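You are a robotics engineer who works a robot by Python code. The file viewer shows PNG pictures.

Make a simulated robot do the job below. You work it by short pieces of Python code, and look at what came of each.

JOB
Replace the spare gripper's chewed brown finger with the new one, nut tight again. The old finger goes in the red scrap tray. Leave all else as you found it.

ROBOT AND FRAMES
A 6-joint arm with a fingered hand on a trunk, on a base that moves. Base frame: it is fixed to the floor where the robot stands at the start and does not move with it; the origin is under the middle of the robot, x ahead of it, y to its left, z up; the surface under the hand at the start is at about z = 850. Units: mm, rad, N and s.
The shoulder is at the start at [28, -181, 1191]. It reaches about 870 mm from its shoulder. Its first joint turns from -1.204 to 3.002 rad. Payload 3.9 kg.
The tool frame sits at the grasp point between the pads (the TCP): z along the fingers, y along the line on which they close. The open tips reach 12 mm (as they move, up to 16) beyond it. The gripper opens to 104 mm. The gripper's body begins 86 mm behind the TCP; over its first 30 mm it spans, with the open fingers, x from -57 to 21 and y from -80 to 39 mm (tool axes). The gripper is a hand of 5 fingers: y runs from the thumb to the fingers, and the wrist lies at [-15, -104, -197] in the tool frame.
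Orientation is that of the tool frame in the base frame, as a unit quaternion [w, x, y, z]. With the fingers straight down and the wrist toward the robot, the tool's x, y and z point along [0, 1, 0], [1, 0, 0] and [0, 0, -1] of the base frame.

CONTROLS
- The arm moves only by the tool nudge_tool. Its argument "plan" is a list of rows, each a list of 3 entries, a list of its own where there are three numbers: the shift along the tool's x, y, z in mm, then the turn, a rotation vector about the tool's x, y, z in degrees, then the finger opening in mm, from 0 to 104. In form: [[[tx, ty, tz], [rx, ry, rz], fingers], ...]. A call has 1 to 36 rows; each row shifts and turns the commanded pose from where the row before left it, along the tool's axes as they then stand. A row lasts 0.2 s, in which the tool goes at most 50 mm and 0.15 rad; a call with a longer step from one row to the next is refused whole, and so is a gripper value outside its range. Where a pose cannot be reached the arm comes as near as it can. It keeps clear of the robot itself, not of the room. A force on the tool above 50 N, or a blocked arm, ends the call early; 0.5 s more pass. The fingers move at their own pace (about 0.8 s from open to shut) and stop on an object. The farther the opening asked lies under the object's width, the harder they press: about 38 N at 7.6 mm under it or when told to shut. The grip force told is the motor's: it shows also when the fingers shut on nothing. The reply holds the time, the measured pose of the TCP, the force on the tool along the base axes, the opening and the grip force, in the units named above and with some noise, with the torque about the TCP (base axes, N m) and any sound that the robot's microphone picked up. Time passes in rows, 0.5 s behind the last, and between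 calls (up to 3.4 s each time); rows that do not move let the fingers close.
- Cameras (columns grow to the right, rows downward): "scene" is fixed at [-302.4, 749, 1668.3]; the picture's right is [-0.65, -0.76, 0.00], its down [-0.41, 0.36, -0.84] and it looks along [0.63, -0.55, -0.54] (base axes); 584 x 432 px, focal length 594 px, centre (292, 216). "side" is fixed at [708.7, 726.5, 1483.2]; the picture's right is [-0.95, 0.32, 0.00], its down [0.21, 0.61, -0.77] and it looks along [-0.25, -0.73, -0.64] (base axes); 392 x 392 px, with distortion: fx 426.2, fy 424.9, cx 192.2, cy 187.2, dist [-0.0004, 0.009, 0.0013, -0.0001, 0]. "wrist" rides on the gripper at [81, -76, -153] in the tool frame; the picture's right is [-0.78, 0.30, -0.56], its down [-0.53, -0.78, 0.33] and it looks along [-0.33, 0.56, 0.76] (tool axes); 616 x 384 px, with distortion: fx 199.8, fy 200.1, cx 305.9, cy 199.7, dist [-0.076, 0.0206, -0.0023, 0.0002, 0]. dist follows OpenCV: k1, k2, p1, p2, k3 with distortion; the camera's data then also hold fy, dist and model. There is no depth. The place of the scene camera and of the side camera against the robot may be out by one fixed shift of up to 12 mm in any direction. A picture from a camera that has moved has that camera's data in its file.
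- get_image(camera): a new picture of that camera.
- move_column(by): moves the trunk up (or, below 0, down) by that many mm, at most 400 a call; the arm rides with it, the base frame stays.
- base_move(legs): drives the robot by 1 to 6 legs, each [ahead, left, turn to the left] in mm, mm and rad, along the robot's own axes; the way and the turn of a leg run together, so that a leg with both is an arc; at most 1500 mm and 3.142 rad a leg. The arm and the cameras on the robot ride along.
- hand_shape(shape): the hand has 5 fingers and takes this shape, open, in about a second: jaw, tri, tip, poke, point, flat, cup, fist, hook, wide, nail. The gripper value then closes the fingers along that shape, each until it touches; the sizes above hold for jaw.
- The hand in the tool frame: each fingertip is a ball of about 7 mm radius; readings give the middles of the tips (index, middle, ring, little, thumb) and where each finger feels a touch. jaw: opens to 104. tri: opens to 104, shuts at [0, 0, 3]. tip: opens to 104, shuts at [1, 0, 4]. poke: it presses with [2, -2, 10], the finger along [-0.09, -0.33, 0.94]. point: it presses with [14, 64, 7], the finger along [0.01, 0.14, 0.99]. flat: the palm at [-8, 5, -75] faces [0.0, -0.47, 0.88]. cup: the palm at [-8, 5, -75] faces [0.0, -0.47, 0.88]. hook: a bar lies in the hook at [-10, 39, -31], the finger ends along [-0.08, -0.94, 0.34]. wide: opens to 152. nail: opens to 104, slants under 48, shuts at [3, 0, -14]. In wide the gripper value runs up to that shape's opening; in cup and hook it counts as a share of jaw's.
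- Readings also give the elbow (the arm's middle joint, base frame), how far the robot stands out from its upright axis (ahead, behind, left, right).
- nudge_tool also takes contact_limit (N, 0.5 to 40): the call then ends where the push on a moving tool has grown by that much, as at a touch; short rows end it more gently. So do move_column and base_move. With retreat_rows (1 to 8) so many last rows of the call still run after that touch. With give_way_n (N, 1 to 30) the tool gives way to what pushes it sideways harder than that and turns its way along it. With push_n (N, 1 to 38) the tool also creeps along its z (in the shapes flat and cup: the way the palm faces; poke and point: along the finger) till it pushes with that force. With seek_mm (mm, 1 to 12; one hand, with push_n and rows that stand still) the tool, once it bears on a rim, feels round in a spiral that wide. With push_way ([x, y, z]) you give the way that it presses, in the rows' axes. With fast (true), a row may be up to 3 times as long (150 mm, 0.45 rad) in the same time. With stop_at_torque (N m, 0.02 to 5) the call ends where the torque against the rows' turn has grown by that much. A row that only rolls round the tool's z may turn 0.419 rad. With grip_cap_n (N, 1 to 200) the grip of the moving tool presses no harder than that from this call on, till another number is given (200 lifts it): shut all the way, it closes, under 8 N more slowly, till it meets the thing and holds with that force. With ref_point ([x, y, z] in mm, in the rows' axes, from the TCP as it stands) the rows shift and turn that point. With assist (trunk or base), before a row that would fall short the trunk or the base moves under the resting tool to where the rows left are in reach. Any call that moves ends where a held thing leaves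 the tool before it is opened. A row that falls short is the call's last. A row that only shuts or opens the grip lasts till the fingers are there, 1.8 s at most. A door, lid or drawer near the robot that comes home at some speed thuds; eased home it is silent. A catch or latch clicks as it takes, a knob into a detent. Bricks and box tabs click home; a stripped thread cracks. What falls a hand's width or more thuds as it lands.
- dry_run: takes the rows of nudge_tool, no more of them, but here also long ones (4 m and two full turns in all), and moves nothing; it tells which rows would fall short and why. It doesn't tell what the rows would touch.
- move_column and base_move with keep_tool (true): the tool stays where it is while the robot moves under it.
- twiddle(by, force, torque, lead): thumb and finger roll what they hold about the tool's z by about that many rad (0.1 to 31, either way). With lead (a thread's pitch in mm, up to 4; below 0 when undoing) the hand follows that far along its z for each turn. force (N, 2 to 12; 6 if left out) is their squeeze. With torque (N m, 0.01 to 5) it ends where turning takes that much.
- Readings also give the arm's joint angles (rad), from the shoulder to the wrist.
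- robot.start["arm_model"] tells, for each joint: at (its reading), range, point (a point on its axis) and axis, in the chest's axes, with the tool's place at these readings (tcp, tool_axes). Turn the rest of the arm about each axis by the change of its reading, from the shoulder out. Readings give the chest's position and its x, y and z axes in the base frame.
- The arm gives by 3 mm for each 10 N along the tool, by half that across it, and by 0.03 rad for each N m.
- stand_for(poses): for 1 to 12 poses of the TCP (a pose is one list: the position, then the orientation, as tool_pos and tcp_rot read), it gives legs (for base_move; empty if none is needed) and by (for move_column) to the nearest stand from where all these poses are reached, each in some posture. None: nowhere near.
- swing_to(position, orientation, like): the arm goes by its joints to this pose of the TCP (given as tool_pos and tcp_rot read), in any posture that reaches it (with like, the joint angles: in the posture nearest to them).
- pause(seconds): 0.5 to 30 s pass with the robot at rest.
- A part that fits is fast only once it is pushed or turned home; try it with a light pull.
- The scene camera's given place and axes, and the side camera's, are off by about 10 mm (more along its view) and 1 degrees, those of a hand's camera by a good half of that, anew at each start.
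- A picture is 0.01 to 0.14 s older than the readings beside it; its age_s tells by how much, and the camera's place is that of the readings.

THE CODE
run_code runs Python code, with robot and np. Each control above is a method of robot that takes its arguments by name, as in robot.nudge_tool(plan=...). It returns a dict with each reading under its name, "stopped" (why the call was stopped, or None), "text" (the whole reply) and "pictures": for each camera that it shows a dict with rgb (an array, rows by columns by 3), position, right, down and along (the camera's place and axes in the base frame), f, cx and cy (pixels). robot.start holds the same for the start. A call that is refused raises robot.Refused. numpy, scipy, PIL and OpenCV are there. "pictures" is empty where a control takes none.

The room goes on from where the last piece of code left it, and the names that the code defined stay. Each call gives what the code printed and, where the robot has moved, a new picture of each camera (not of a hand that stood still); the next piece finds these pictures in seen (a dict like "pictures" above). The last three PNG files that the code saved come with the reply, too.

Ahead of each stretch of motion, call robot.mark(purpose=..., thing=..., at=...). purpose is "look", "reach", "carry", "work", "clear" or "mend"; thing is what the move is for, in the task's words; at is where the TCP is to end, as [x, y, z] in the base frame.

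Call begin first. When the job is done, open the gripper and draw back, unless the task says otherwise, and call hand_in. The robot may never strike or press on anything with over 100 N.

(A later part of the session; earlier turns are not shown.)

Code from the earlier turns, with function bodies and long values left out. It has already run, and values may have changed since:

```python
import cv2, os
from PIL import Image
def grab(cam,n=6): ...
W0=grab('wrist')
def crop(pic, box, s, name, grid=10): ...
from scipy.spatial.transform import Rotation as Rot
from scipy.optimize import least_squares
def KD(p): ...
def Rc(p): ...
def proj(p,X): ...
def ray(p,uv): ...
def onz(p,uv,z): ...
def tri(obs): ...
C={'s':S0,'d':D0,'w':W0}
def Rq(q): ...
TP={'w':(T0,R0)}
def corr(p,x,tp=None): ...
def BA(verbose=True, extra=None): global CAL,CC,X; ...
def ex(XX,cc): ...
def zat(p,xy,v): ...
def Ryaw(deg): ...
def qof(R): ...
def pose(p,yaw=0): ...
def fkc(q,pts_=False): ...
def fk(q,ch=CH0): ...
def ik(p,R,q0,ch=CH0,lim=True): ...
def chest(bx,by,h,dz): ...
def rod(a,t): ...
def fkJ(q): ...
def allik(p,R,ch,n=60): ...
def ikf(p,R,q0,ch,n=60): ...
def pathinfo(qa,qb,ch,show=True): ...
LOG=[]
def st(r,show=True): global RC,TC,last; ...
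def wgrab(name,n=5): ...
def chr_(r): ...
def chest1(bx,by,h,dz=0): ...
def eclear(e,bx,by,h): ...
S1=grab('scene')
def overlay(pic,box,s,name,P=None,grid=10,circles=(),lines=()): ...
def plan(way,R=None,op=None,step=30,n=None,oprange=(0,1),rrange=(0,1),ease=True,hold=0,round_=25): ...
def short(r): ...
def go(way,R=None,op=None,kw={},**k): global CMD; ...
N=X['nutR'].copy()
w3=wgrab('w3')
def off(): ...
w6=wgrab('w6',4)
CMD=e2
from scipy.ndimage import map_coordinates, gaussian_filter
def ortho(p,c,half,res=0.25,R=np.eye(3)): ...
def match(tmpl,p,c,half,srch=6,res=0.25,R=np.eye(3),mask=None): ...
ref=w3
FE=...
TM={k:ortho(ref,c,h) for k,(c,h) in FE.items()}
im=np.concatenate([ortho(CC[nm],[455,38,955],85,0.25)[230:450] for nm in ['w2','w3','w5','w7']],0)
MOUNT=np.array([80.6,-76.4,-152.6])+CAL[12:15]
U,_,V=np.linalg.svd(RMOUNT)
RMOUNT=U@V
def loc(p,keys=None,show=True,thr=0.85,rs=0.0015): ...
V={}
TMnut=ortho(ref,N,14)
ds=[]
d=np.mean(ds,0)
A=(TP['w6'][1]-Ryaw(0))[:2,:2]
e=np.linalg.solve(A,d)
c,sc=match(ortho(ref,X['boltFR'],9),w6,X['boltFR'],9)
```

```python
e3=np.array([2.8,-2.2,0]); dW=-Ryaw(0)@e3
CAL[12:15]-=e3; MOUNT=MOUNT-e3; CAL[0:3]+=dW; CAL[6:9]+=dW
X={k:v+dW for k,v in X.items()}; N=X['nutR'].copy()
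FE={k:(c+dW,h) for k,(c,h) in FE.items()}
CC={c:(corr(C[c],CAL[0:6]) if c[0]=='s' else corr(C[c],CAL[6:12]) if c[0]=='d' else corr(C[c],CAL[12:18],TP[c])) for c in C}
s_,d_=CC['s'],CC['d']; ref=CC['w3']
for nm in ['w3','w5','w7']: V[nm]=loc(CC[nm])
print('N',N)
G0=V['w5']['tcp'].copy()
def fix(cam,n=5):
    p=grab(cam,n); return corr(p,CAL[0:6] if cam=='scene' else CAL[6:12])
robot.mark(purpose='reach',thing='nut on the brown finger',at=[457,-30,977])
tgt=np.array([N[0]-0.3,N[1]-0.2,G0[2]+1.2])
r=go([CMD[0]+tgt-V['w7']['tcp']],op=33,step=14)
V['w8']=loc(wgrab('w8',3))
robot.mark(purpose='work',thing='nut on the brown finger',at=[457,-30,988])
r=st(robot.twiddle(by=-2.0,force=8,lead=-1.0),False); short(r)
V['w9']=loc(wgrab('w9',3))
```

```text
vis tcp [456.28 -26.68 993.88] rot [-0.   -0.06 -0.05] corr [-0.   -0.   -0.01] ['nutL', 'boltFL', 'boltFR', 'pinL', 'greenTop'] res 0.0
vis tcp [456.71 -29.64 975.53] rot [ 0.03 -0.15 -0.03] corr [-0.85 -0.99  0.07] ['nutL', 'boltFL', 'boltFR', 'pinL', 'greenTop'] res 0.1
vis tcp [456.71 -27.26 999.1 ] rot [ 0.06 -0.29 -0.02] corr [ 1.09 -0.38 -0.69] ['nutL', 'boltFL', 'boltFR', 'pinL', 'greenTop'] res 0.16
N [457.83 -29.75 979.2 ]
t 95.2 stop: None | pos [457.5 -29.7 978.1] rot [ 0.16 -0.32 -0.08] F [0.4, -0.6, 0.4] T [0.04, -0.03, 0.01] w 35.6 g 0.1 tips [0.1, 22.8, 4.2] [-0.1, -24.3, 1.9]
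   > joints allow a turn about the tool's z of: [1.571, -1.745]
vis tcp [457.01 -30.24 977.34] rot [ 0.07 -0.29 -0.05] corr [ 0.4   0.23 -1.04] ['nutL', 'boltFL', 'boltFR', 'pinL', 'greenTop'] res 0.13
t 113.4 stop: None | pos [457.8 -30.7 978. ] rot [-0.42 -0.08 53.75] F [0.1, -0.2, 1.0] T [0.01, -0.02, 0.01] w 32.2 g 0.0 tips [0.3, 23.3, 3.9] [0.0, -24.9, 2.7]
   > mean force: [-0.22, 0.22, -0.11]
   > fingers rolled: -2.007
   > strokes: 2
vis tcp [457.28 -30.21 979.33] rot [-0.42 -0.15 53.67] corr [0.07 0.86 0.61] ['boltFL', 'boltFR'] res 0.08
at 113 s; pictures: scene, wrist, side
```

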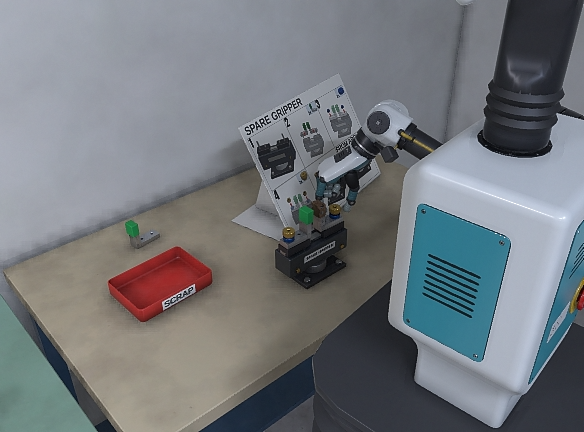

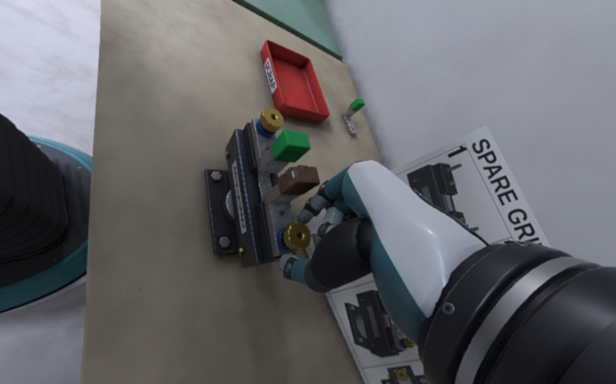

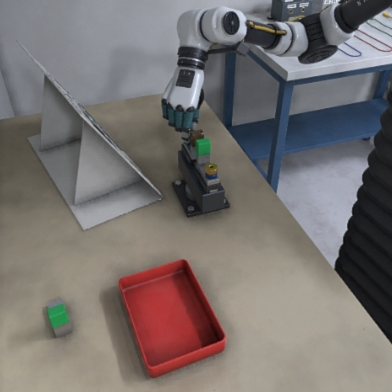

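```python
S3=fix('scene',8); S1c=corr(S1,CAL[0:6])
im=Image.new('RGB',(1440,660)); im.paste(overlay(S1c,(315,195,345,222),24,None,[N],circles=[(N,12.2)]),(0,0)); im.paste(overlay(S3,(315,195,345,222),24,None,[N],circles=[(N,12.2)]),(720,0)); im.save('a.png')
def bright(im,g=1.8): return Image.fromarray(np.clip(np.array(im).astype(float)*g,0,255).astype(np.uint8))
im=Image.new('RGB',(1500,500))
for i,k in enumerate(['w5','w8','w9']):
    im.paste(bright(overlay(V[k],(270,210,320,260),10,None,[N],circles=[(N,12.2),(N+[0,0,-24],11.3)])),(500*i,0))
im.save('b.png')
bright(crop(W0,(30,160,70,190),25,None,5),2).save('c.png')
```

```text
at 113 s; pictures: a.png, b.png, c.png
```

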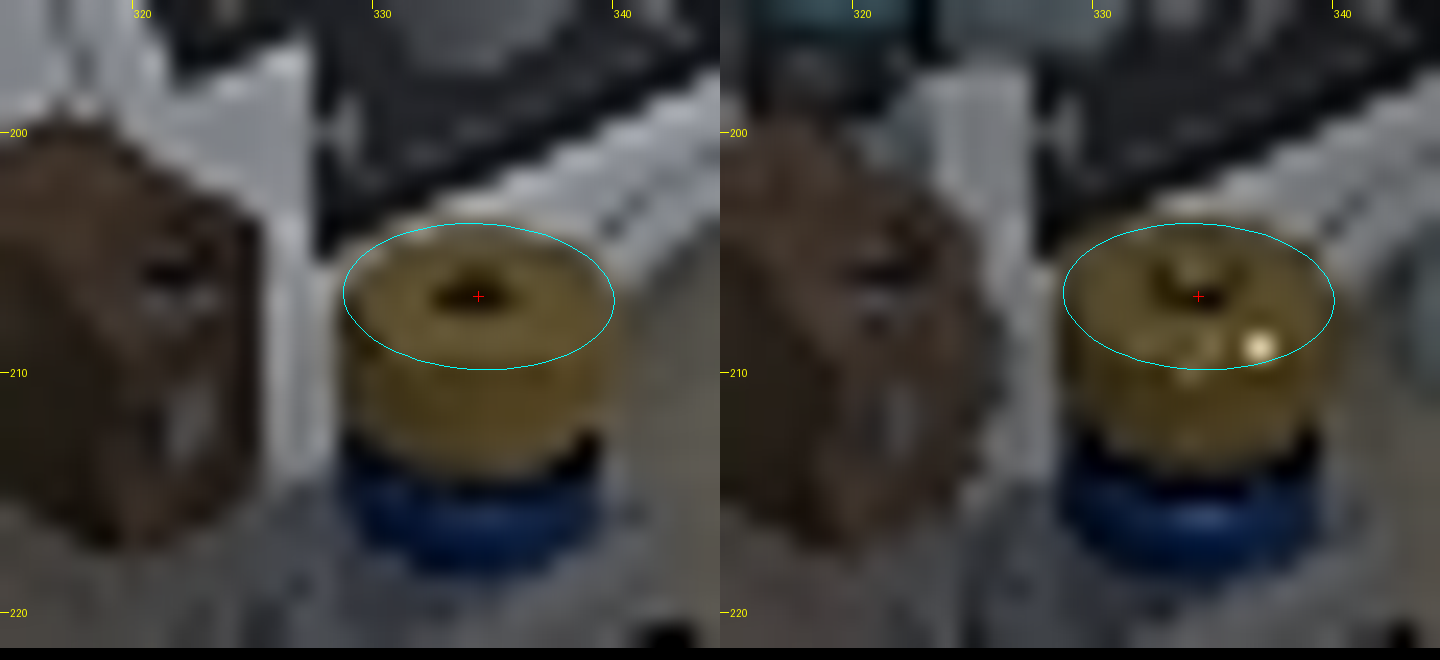

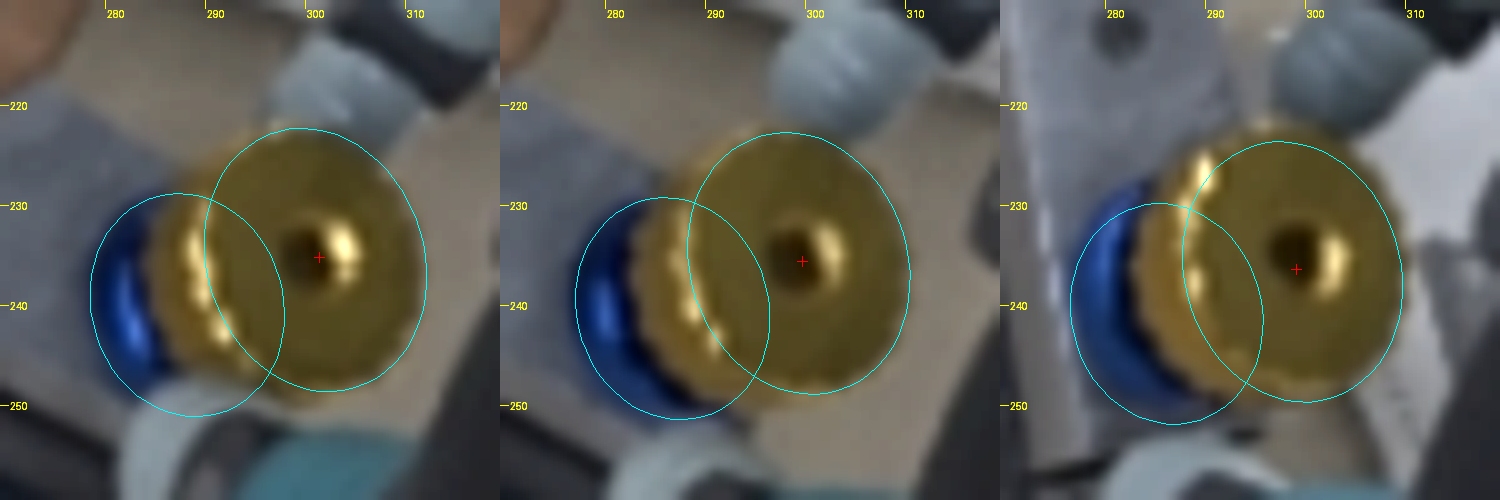

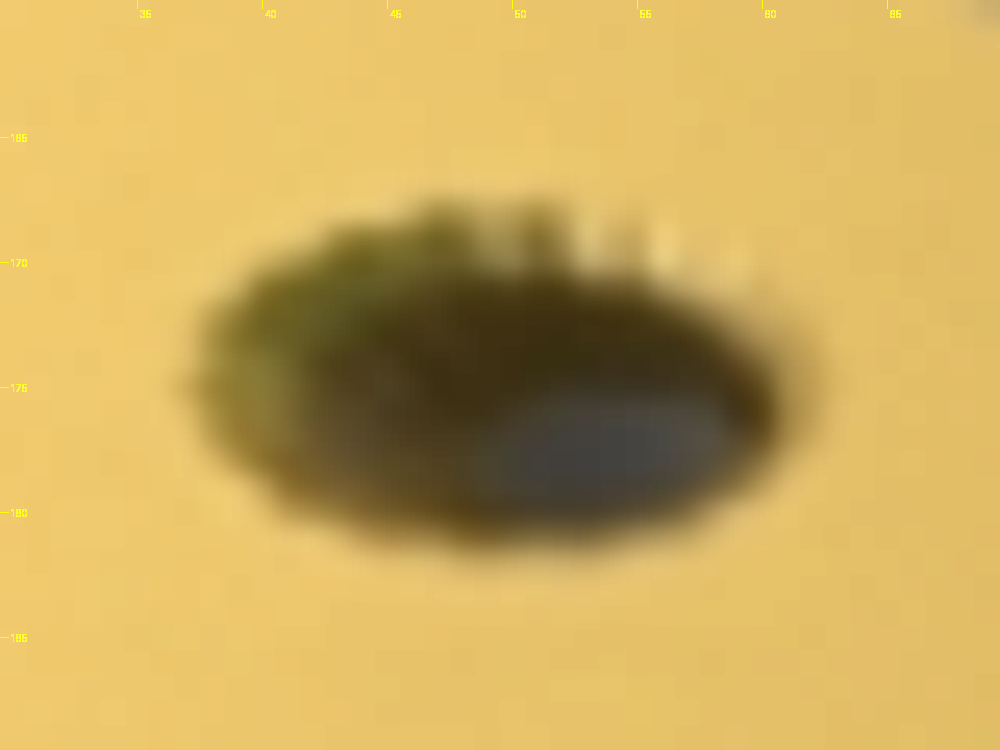

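```python
w0=CC['w']; zs=np.arange(960,980,0.1); uv=proj(w0,np.c_[np.tile(X['nutL'][:2],(len(zs),1)),zs]); uv+=np.array([49.6,174.5])-proj(w0,X['nutL'])
print('stud top z',zs[np.argmin(np.linalg.norm(uv-[54.3,178.5],axis=1))])
def yaw_now(): return float(np.degrees(Rot.from_matrix(RC@Ryaw(0).T).as_rotvec())[2])
def roll(deg,op,n):
    # base yaw by deg (counter-clockwise from above), eased, pure roll rows
    w=np.minimum(np.minimum(np.arange(1,n+1),np.arange(n,0,-1))*0.6,1.0); w=w/w.sum()
    return [[[0,0,0],[0,0,round(float(-deg*a),3)],op] for a in w]
def still(op,n=1,dz=0): return [[[0,0,-dz],[0,0,0],op]]+[[[0,0,0],[0,0,0],op]]*(n-1)
YAW=yaw_now(); print(YAW)
rows=roll(-48-YAW,31,7)+still(31,1)
r=st(robot.nudge_tool(plan=rows,grip_cap_n=12),False); short(r); YAW=-48
print(last['joint angles'],last['elbow'])
w=wgrab('w10',3); V['w10']=loc(w)
bright(overlay(V['w10'],(220,170,350,290),8,None,[N],circles=[(N,12.2),(N+[0,0,-24],11.3)])).save('a.png')
```

```text
stud top z 973.7000000000031
53.74613482623889
t 115.2 stop: None | pos [458.5 -27.6 979.3] rot [  0.17  -0.33 -48.16] F [0.1, 0.3, -0.4] T [-0.02, 0.02, 0.0] w 31.0 g 0.1 tips [-0.5, 22.6, 4.0] [-0.4, -23.9, 3.5]
   > joints allow a turn about the tool's z of: [0.698, -2.618]
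[0.243, 0.122, 0.0, 1.852, -0.41, -1.688, 0.84] [109.8, 51.5, 1025.0]
vis tcp [458.64 -29.19 979.53] rot [ -0.16  -0.3  -47.98] corr [-0.84  0.54  0.07] ['boltFL', 'boltFR', 'pinL'] res 0.56
at 115 s; pictures: scene, wrist, side, a.png
```

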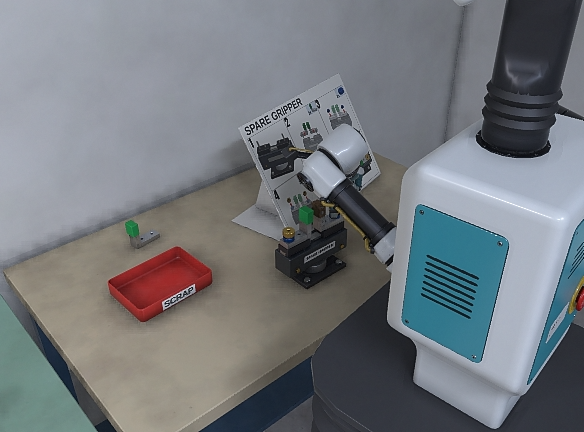

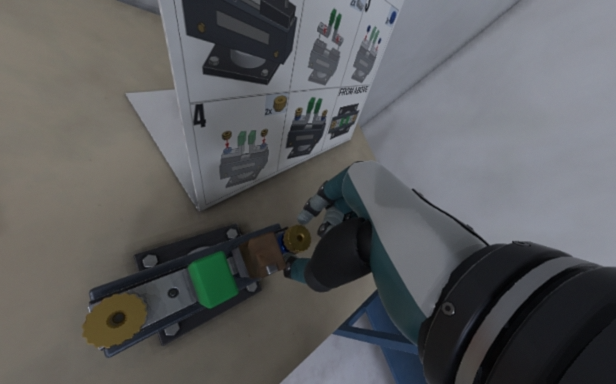

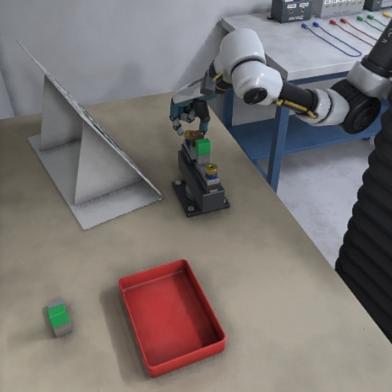

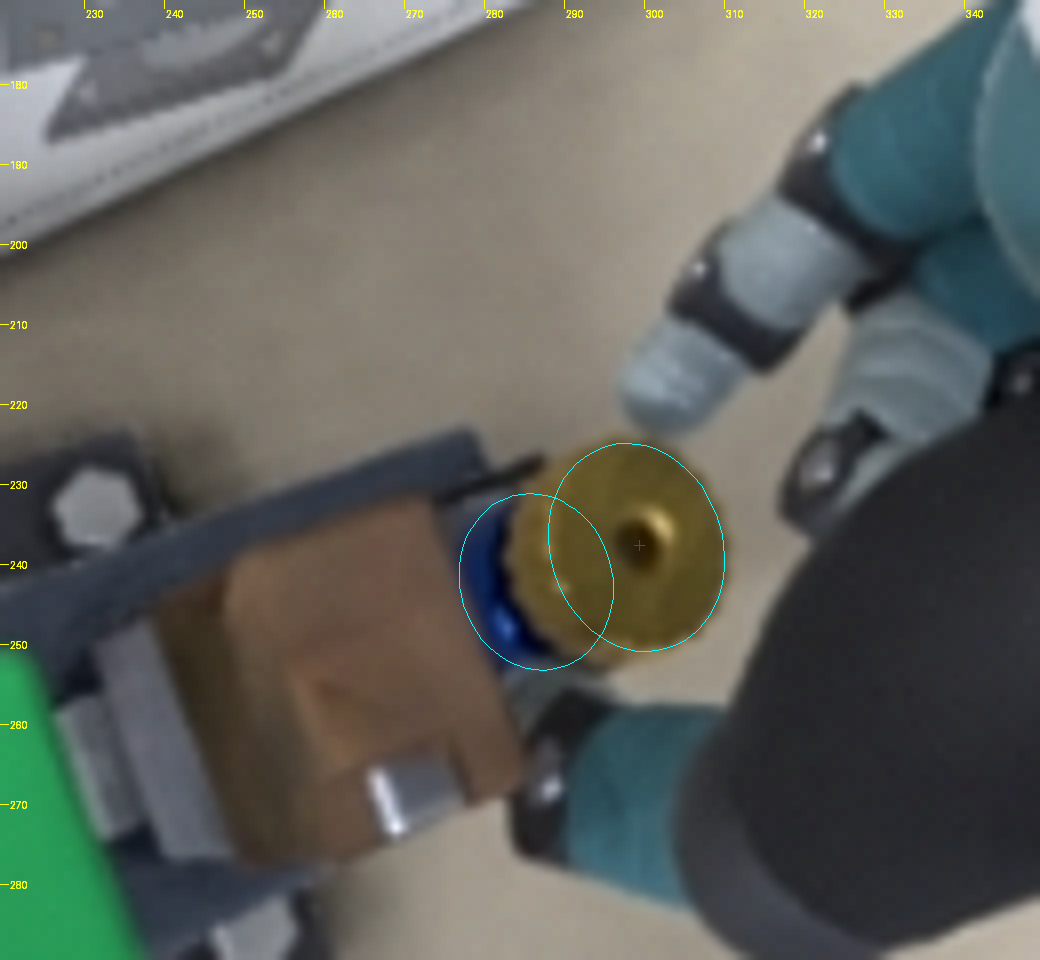

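```python
rows=still(14,2)+roll(96,14,8)+still(14,4,dz=1.2)
r=st(robot.nudge_tool(plan=rows,grip_cap_n=12),False); short(r); YAW=48
V['w11']=loc(wgrab('w11',3))
bright(overlay(V['w11'],(250,190,340,280),10,None,[N],circles=[(N,12.2),(N+[0,0,-24],11.3)])).save('a.png')
```

```text
t 118.9 stop: None | pos [458.7 -27.8 979. ] rot [-0.58 -0.25 47.91] F [0.8, 1.4, 0.4] T [0.02, -0.02, 0.01] w 18.5 g 11.7 tips [1.2, 17.0, 3.9] [1.3, -17.2, 3.0]
   > mean force: [0.96, 1.24, 0.14]
   > touch: [[1.4, 12.8, 3.6], -, -, -, [0.8, -13.3, 3.8]]
   > joints allow a turn about the tool's z of: [2.443, -0.873]
vis tcp [457.57 -28.54 979.22] rot [-0.61 -0.36 47.81] corr [ 1.46 -0.58 -0.55] ['boltFL', 'boltFR'] res 0.05
at 119 s; pictures: scene, wrist, side, a.png
```

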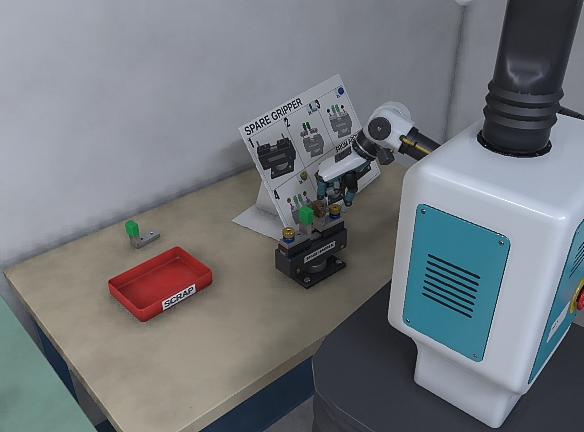

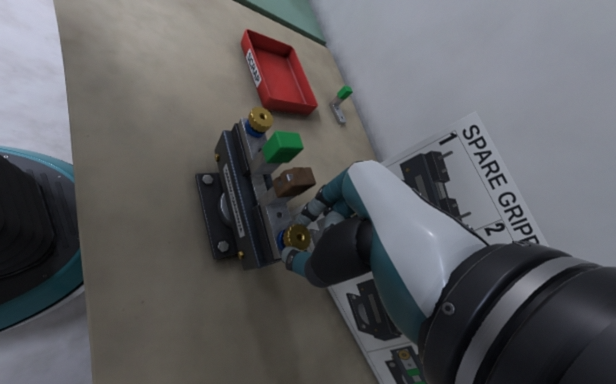

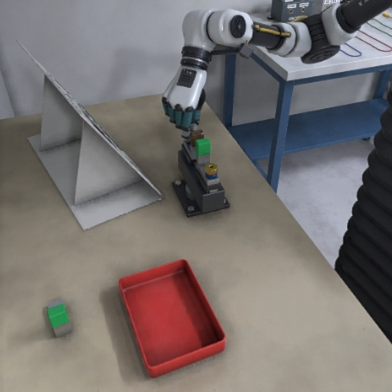

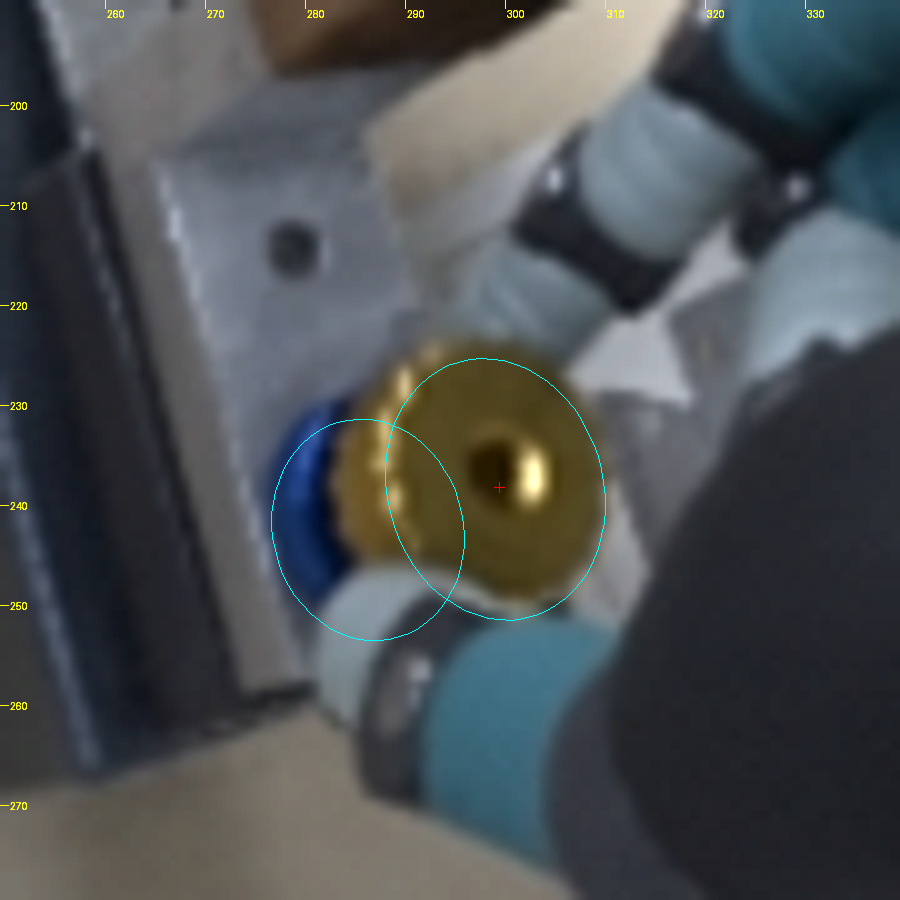

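```python
r=st(robot.nudge_tool(plan=still(14,4,dz=2.0)),False); short(r)
V['w12']=loc(wgrab('w12',3))
S4=fix('scene',5)
im=Image.new('RGB',(1440,720)); im.paste(bright(overlay(V['w12'],(265,205,325,265),12,None,[N],circles=[(N,12.2),(N+[0,0,-24],11.3)])),(0,0)); im.paste(overlay(S4,(315,195,345,222),24,None,[N],circles=[(N,12.2)]),(720,0)); im.save('a.png')
```

```text
t 119.8 stop: None | pos [458.8 -28.  979.5] rot [-0.58 -0.25 47.91] F [0.2, 1.9, -2.5] T [0.0, 0.0, -0.03] w 18.5 g 11.8 tips [1.2, 17.0, 3.9] [1.3, -17.2, 3.0]
   > mean force: [0.63, 2.07, -2.09]
   > touch: [[0.8, 12.8, 4.7], -, -, -, [0.3, -13.5, 2.6]]
   > joints allow a turn about the tool's z of: [2.443, -0.873]
vis tcp [457.73 -28.82 979.5 ] rot [-0.48 -0.42 47.92] corr [-1.09  0.87 -0.98] ['boltFL', 'boltFR'] res 0.02
at 120 s; pictures: scene, wrist, side, a.png
```

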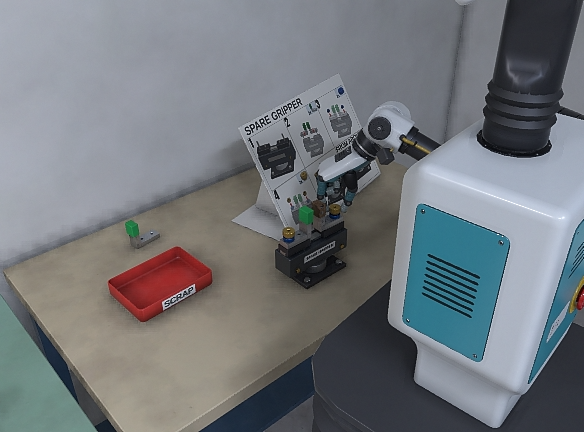

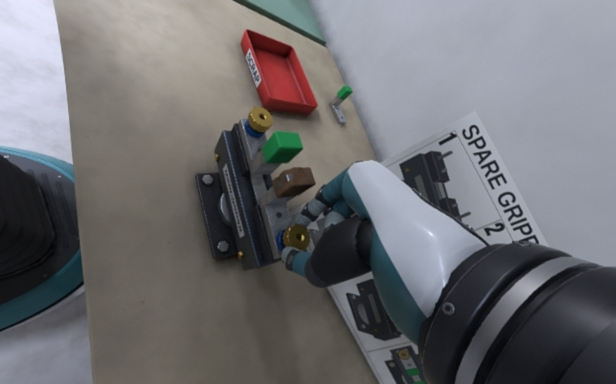

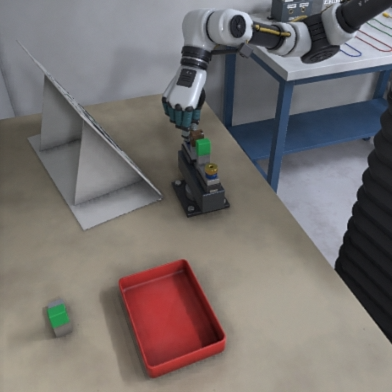

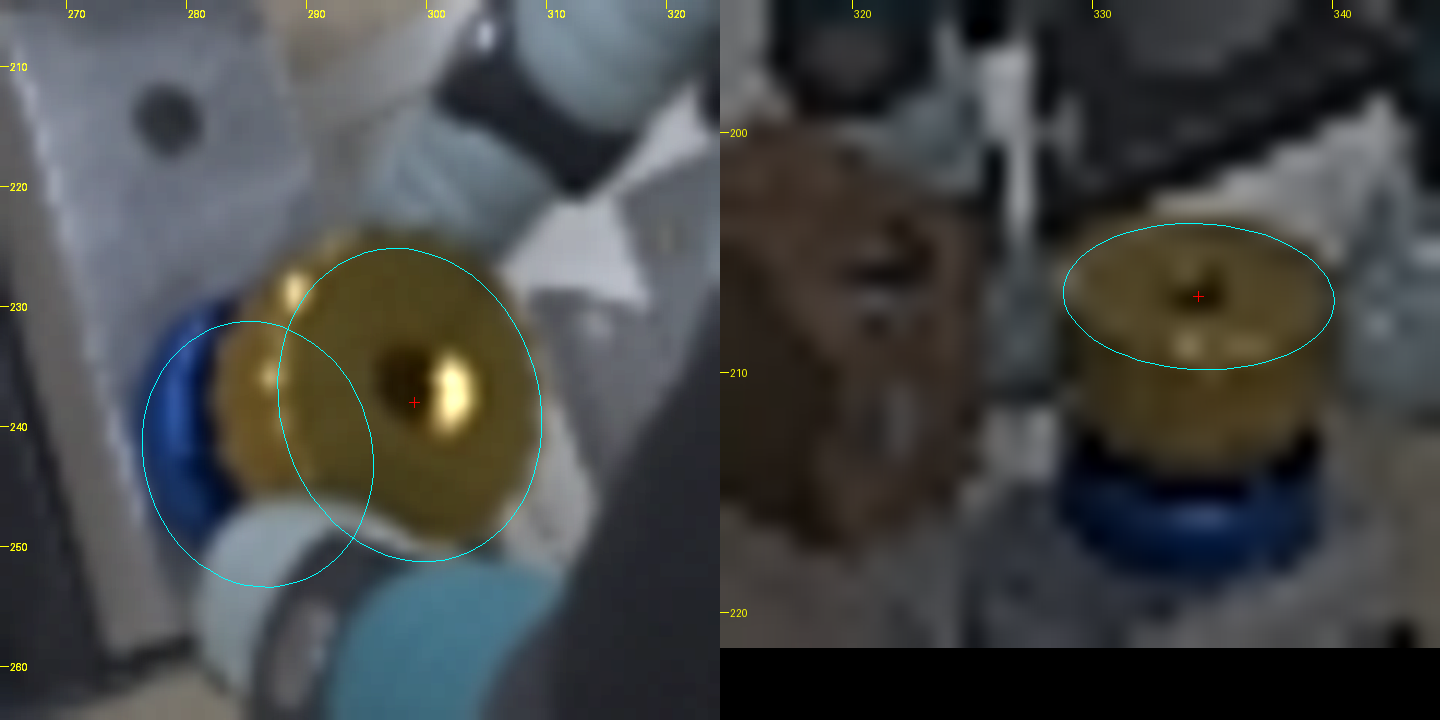

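```python
NS=1
def undo(rise=0.27,pull=3.2):
    global NS
    rows=[[[0,0,pull-rise],[0,0,0],31]]+still(31,1)+roll(-96,31,6)+still(31,1)+still(14,1)+still(14,1,dz=pull)+roll(96,14,7)+still(14,3)
    r=st(robot.nudge_tool(plan=rows,grip_cap_n=12),False); NS+=1
    ex_=[l for l in r['text'].split('\n') if any(k in l for k in('sound','leant','short','heard','stop'))]
    print(NS,'t',r['time'],r['stopped'],TC,'yaw',round(yaw_now(),1),'mF',r.get('mean force'),'w',r['width'],'g',r['grip_force'],r.get('touch'),ex_)
    return r
for i in range(4):
    r=undo()
    if r['stopped'] or r['mean force'][2]>-0.9: break
def nutview(name):
    V[name]=loc(wgrab(name,3)); S4=fix('scene',5)
    im=Image.new('RGB',(1440,720)); im.paste(bright(overlay(V[name],(265,205,325,265),12,None,[N],circles=[(N,12.2),(N+[0,0,-24],11.3)])),(0,0)); im.paste(overlay(S4,(315,192,345,222),24,None,[N],circles=[(N,12.2)]),(720,0)); im.save('a.png')
nutview('w13')
```

```text
2 t 125.3 None [459.8 -28.9 980.4] yaw 47.9 mF [-0.29, 0.45, -4.78] w 20.1 g 12.1 [[0.1, 13.1, 3.9], None, None, None, [1.0, -11.5, 3.1]] []
3 t 130.3 None [458.3 -29.8 979.6] yaw 47.9 mF [0.96, 1.14, -3.24] w 19.8 g 11.7 [[0.1, 14.3, 3.8], None, None, None, [1.9, -13.3, 2.8]] []
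4 t 135.4 None [458.3 -29.5 979.6] yaw 47.9 mF [-0.93, 1.96, -5.11] w 20.1 g 12.8 [[0.7, 12.0, 4.2], None, None, None, [0.9, -13.1, 2.9]] []
5 t 140.7 None [458.6 -29.5 979.6] yaw 47.8 mF [1.24, 1.54, -6.1] w 17.0 g 12.2 [[-0.6, 13.0, 5.7], None, None, None, [2.6, -13.1, 2.9]] []
vis tcp [458.12 -28.8  981.99] rot [-0.47 -0.03 47.82] corr [-0.18  1.2   0.4 ] ['boltFL', 'boltFR'] res 0.02
at 141 s; pictures: scene, wrist, side, a.png
```

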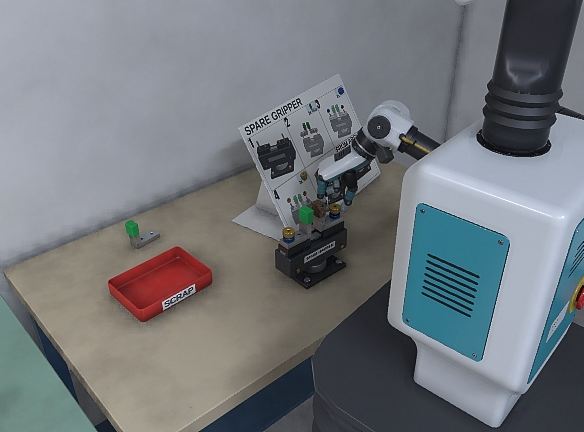

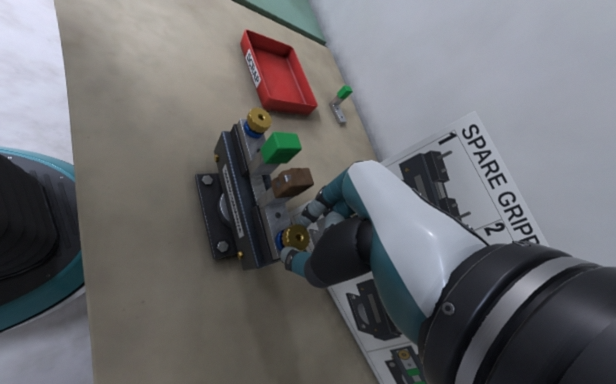

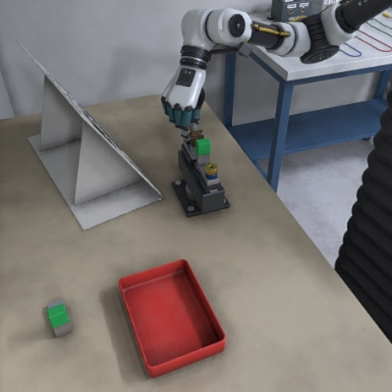

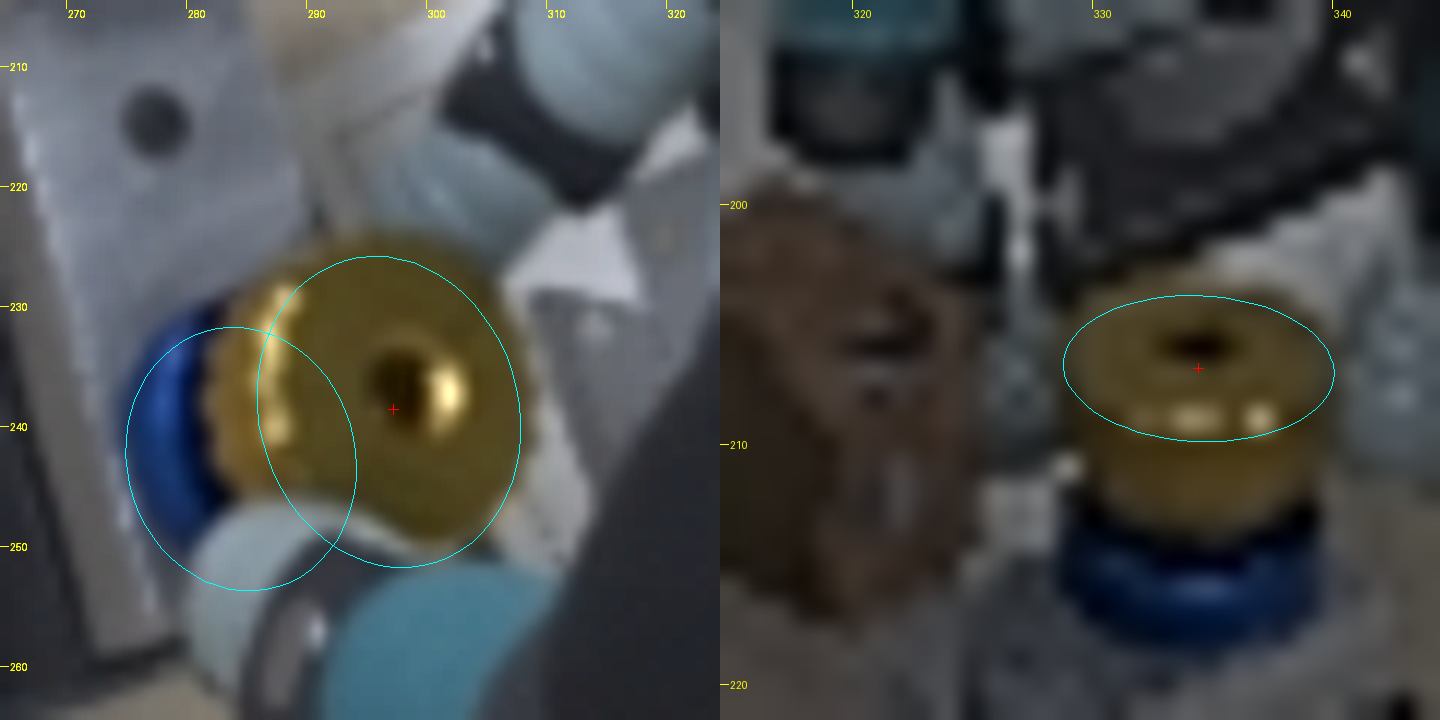

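```python
PULL=3.2
def undo(rise=0.27,pull=2.4):
    global NS,PULL
    rows=[[[0,0,PULL-rise],[0,0,0],31]]+still(31,1)+roll(-96,31,6)+still(31,1)+still(14,1)+still(14,1,dz=pull)+roll(96,14,7)+still(14,3)
    r=st(robot.nudge_tool(plan=rows,grip_cap_n=12),False); NS+=1; PULL=pull
    ex_=[l for l in r['text'].split('\n') if any(k in l for k in('sound','leant','short','heard','stop'))]
    print(NS,'t',r['time'],r['stopped'],TC,'yaw',round(yaw_now(),1),'mF',r.get('mean force'),'w',r['width'],'g',r['grip_force'],r.get('touch'),ex_)
    return r
for i in range(7):
    r=undo()
    if r['stopped'] or r['mean force'][2]>-0.9: break
nutview('w14')
```

```text
6 t 146.0 None [458.  -29.3 980. ] yaw 48.1 mF [-0.04, 0.7, -2.32] w 18.7 g 11.4 [[0.5, 11.5, 4.3], None, None, None, [-0.1, -13.1, 3.2]] []
7 t 151.1 None [458.8 -28.5 981. ] yaw 48.1 mF [1.91, 1.52, -2.98] w 17.2 g 11.7 [[0.0, 11.7, 3.3], None, None, None, [1.1, -13.0, 3.5]] []
8 t 156.4 None [458.3 -30.2 982.8] yaw 47.9 mF [0.33, -0.55, -2.9] w 20.7 g 12.8 [[1.1, 13.3, 3.9], None, None, None, [0.9, -11.3, 2.8]] []
9 t 161.5 None [457.9 -29.7 982.7] yaw 47.9 mF [0.59, 1.07, -2.88] w 18.2 g 11.8 [[1.1, 12.9, 4.2], None, None, None, [0.3, -11.7, 3.0]] []
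10 t 166.6 None [458.2 -28.7 983.2] yaw 47.9 mF [-0.12, 1.75, -2.75] w 17.4 g 11.8 [[0.2, 13.3, 3.8], None, None, None, [1.5, -13.3, 2.7]] []
11 t 171.7 None [458.6 -29.6 982.7] yaw 47.9 mF [0.34, 0.47, -3.59] w 21.8 g 12.2 [[-0.4, 12.8, 3.8], None, None, None, [1.1, -11.8, 2.5]] []
12 t 176.9 None [458.4 -29.6 983.2] yaw 47.9 mF [-0.44, 0.29, -3.36] w 19.2 g 12.0 [[-0.1, 12.2, 4.0], None, None, None, [1.3, -12.9, 3.0]] []
vis tcp [457.12 -29.58 984.01] rot [-0.62 -0.57 47.89] corr [-1.2   0.65 -0.33] ['boltFL', 'boltFR'] res 0.06
at 177 s; pictures: scene, wrist, side, a.png
```

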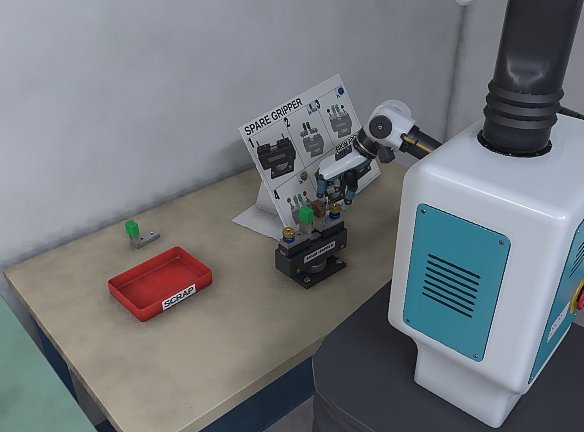

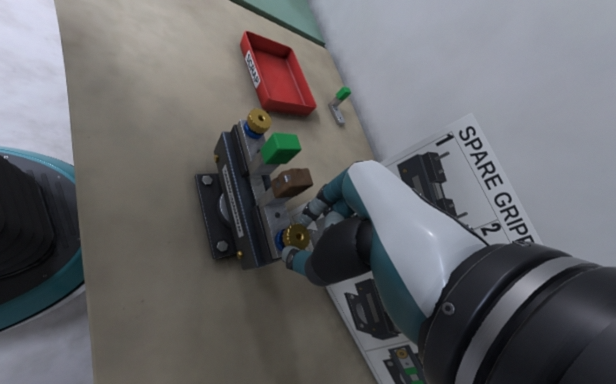

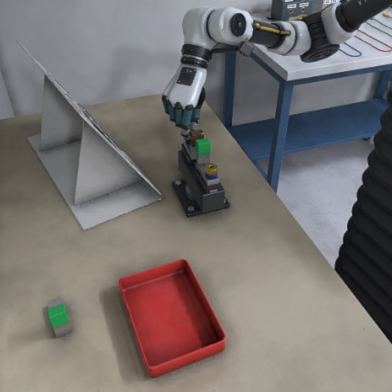

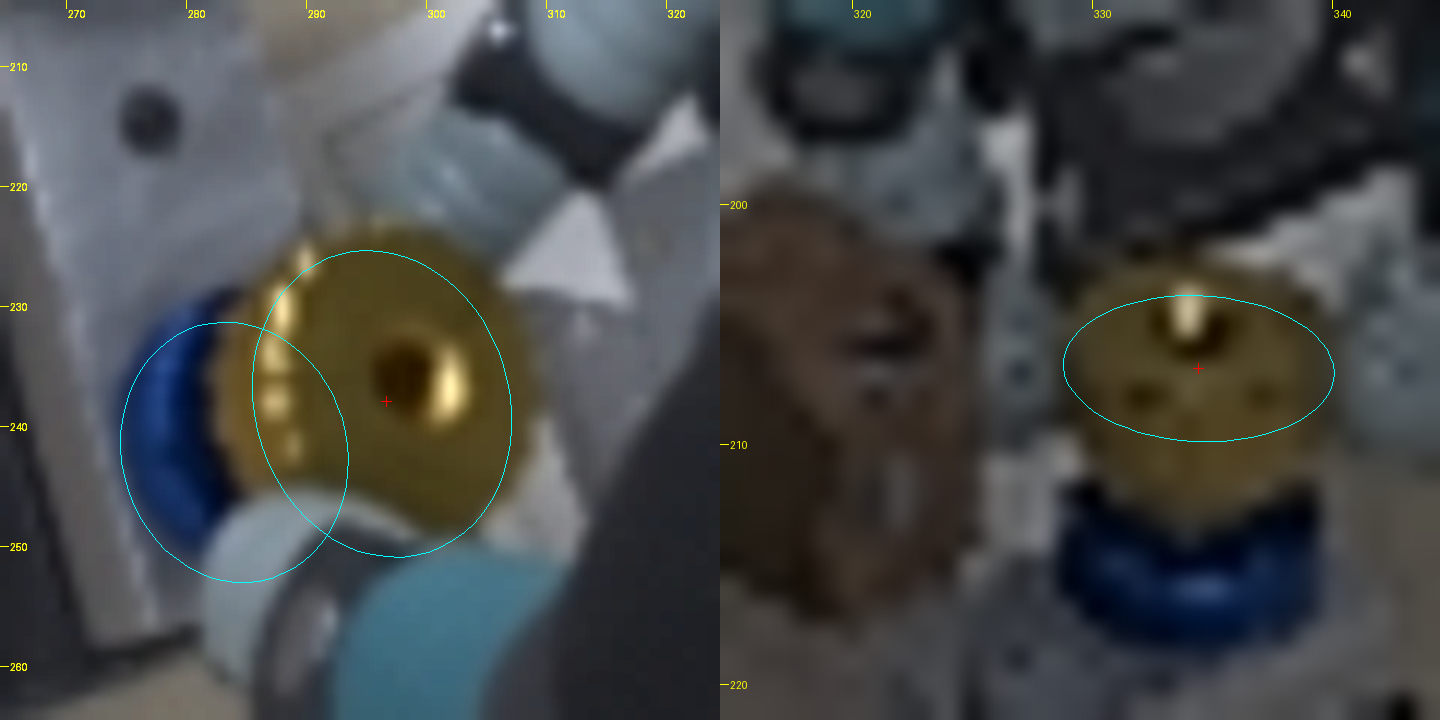

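```python
for i in range(9):
    r=undo(rise=0.25)
    if r['stopped'] or r['mean force'][2]>-1.0: break
nutview('w15')
```

```text
13 t 182.4 None [456.9 -29.5 984.5] yaw 47.7 mF [0.12, -0.18, -0.67] w 19.8 g 12.6 [[-0.2, 13.0, 3.9], None, None, None, [0.6, -12.1, 3.0]] []
vis tcp [456.92 -29.5  985.28] rot [-0.52 -0.35 47.73] corr [-0.39  0.76  0.59] ['boltFL', 'boltFR'] res 0.07
at 182 s; pictures: scene, wrist, side, a.png
```

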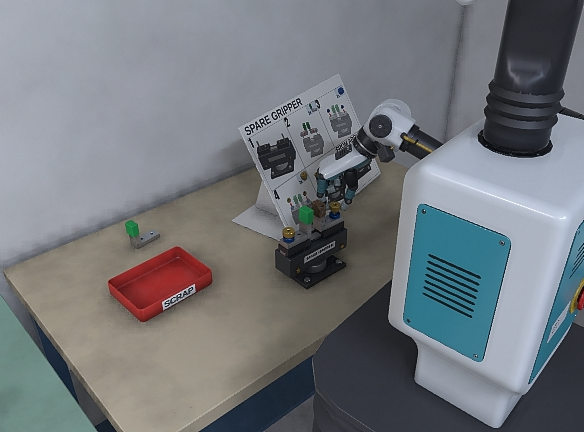

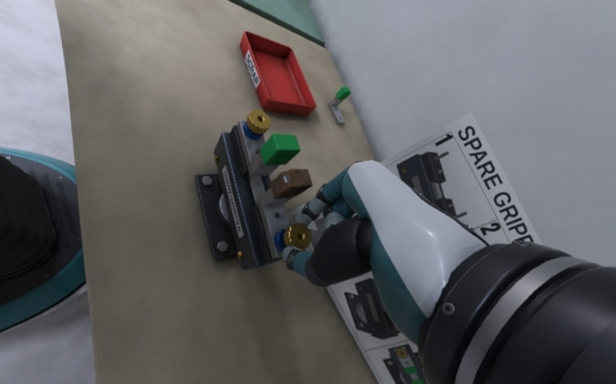

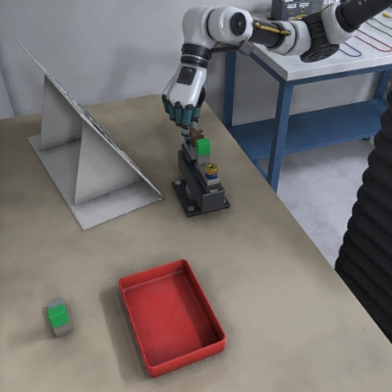

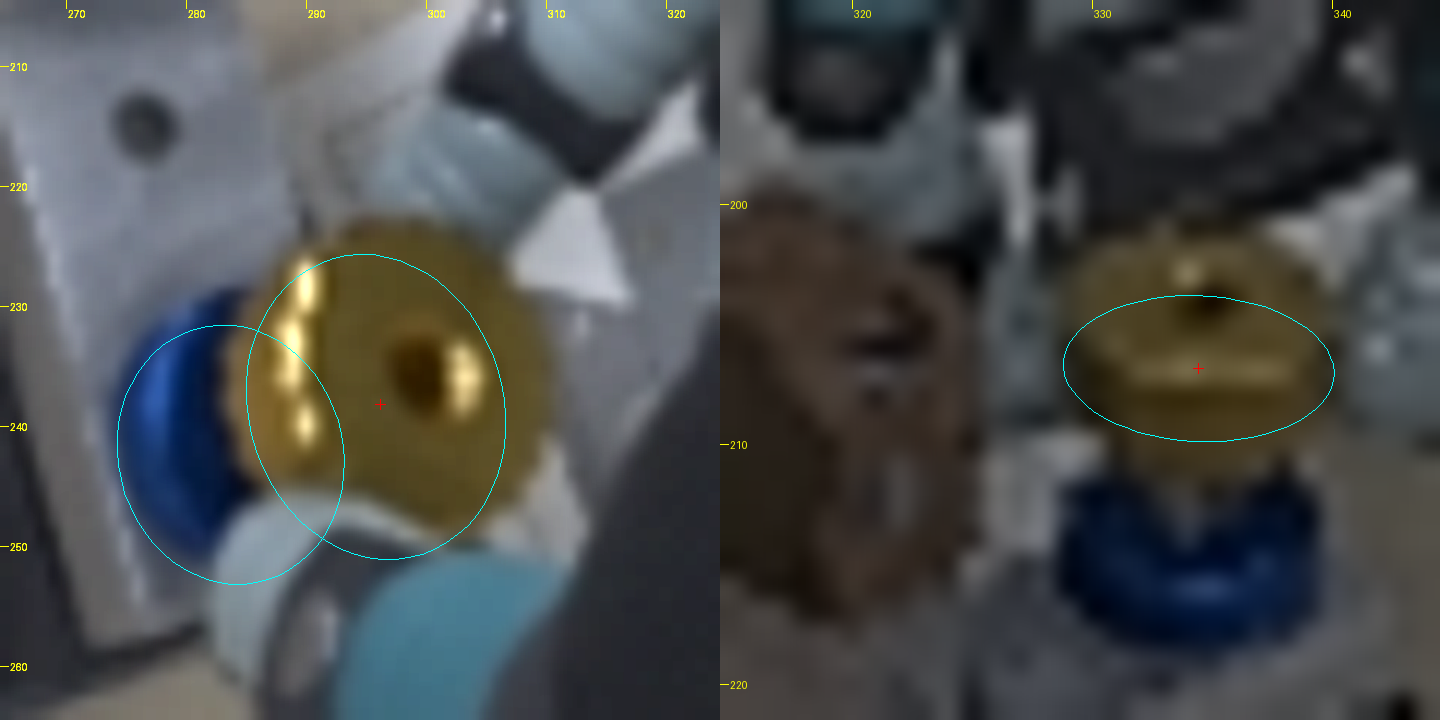

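```python
CMD=[np.array([457.3,-29.5,985.0]),RC.copy(),14.]
SP=np.array([440.,-130.])
robot.mark(purpose='carry',thing='nut',at=[440,-130,864])
r=go([[457.3,-29.5,995]],step=6,ease=False)
if abs(r['ft_force'][2])<2.5 and not r['stopped']:
    r=go([[457.3,-31,1010],[SP[0],SP[1]+10,1000],[SP[0],SP[1],874]],R=Ryaw(0),rrange=(0.05,0.7),step=32,round_=45)
w=wgrab('w16',4); V['w16']=loc(w)
bright(crop(w,(260,200,340,280),10,None)).save('a.png')
S5=fix('scene',6); D5=fix('side',6)
crop(S5,(300,185,360,240),16,'b.png')
```

```text
t 183.1 stop: None | pos [457.6 -29.5 994.6] rot [-0.33 -0.33 47.8 ] F [0.3, 0.5, -0.5] T [-0.02, -0.01, 0.02] w 19.8 g 12.6 tips [1.0, 16.6, 4.3] [0.4, -16.6, 3.1]
   > touch: [[0.3, 12.7, 3.7], -, -, -, [1.7, -11.9, 2.9]]
   > joints allow a turn about the tool's z of: [2.443, -0.873]
t 187.1 stop: None | pos [ 440.1 -131.2  873.2] rot [ 0.16 -0.16  0.  ] F [0.1, -0.1, -0.3] T [0.04, 0.01, -0.04] w 20.6 g 11.9 tips [0.2, 16.6, 3.9] [0.4, -16.6, 3.1]
   > touch: [[-0.1, 12.9, 3.9], -, -, -, [0.9, -11.8, 3.3]]
   > joints allow a turn about the tool's z of: [2.443, -2.094]
vis tcp [ 439.11 -129.59  874.64] rot [ 0.02 -0.15 -0.  ] corr [ 0.01 -0.12 -0.03] ['boltFR'] res 0.0
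at 187 s; pictures: scene, wrist, side, a.png, b.png
```

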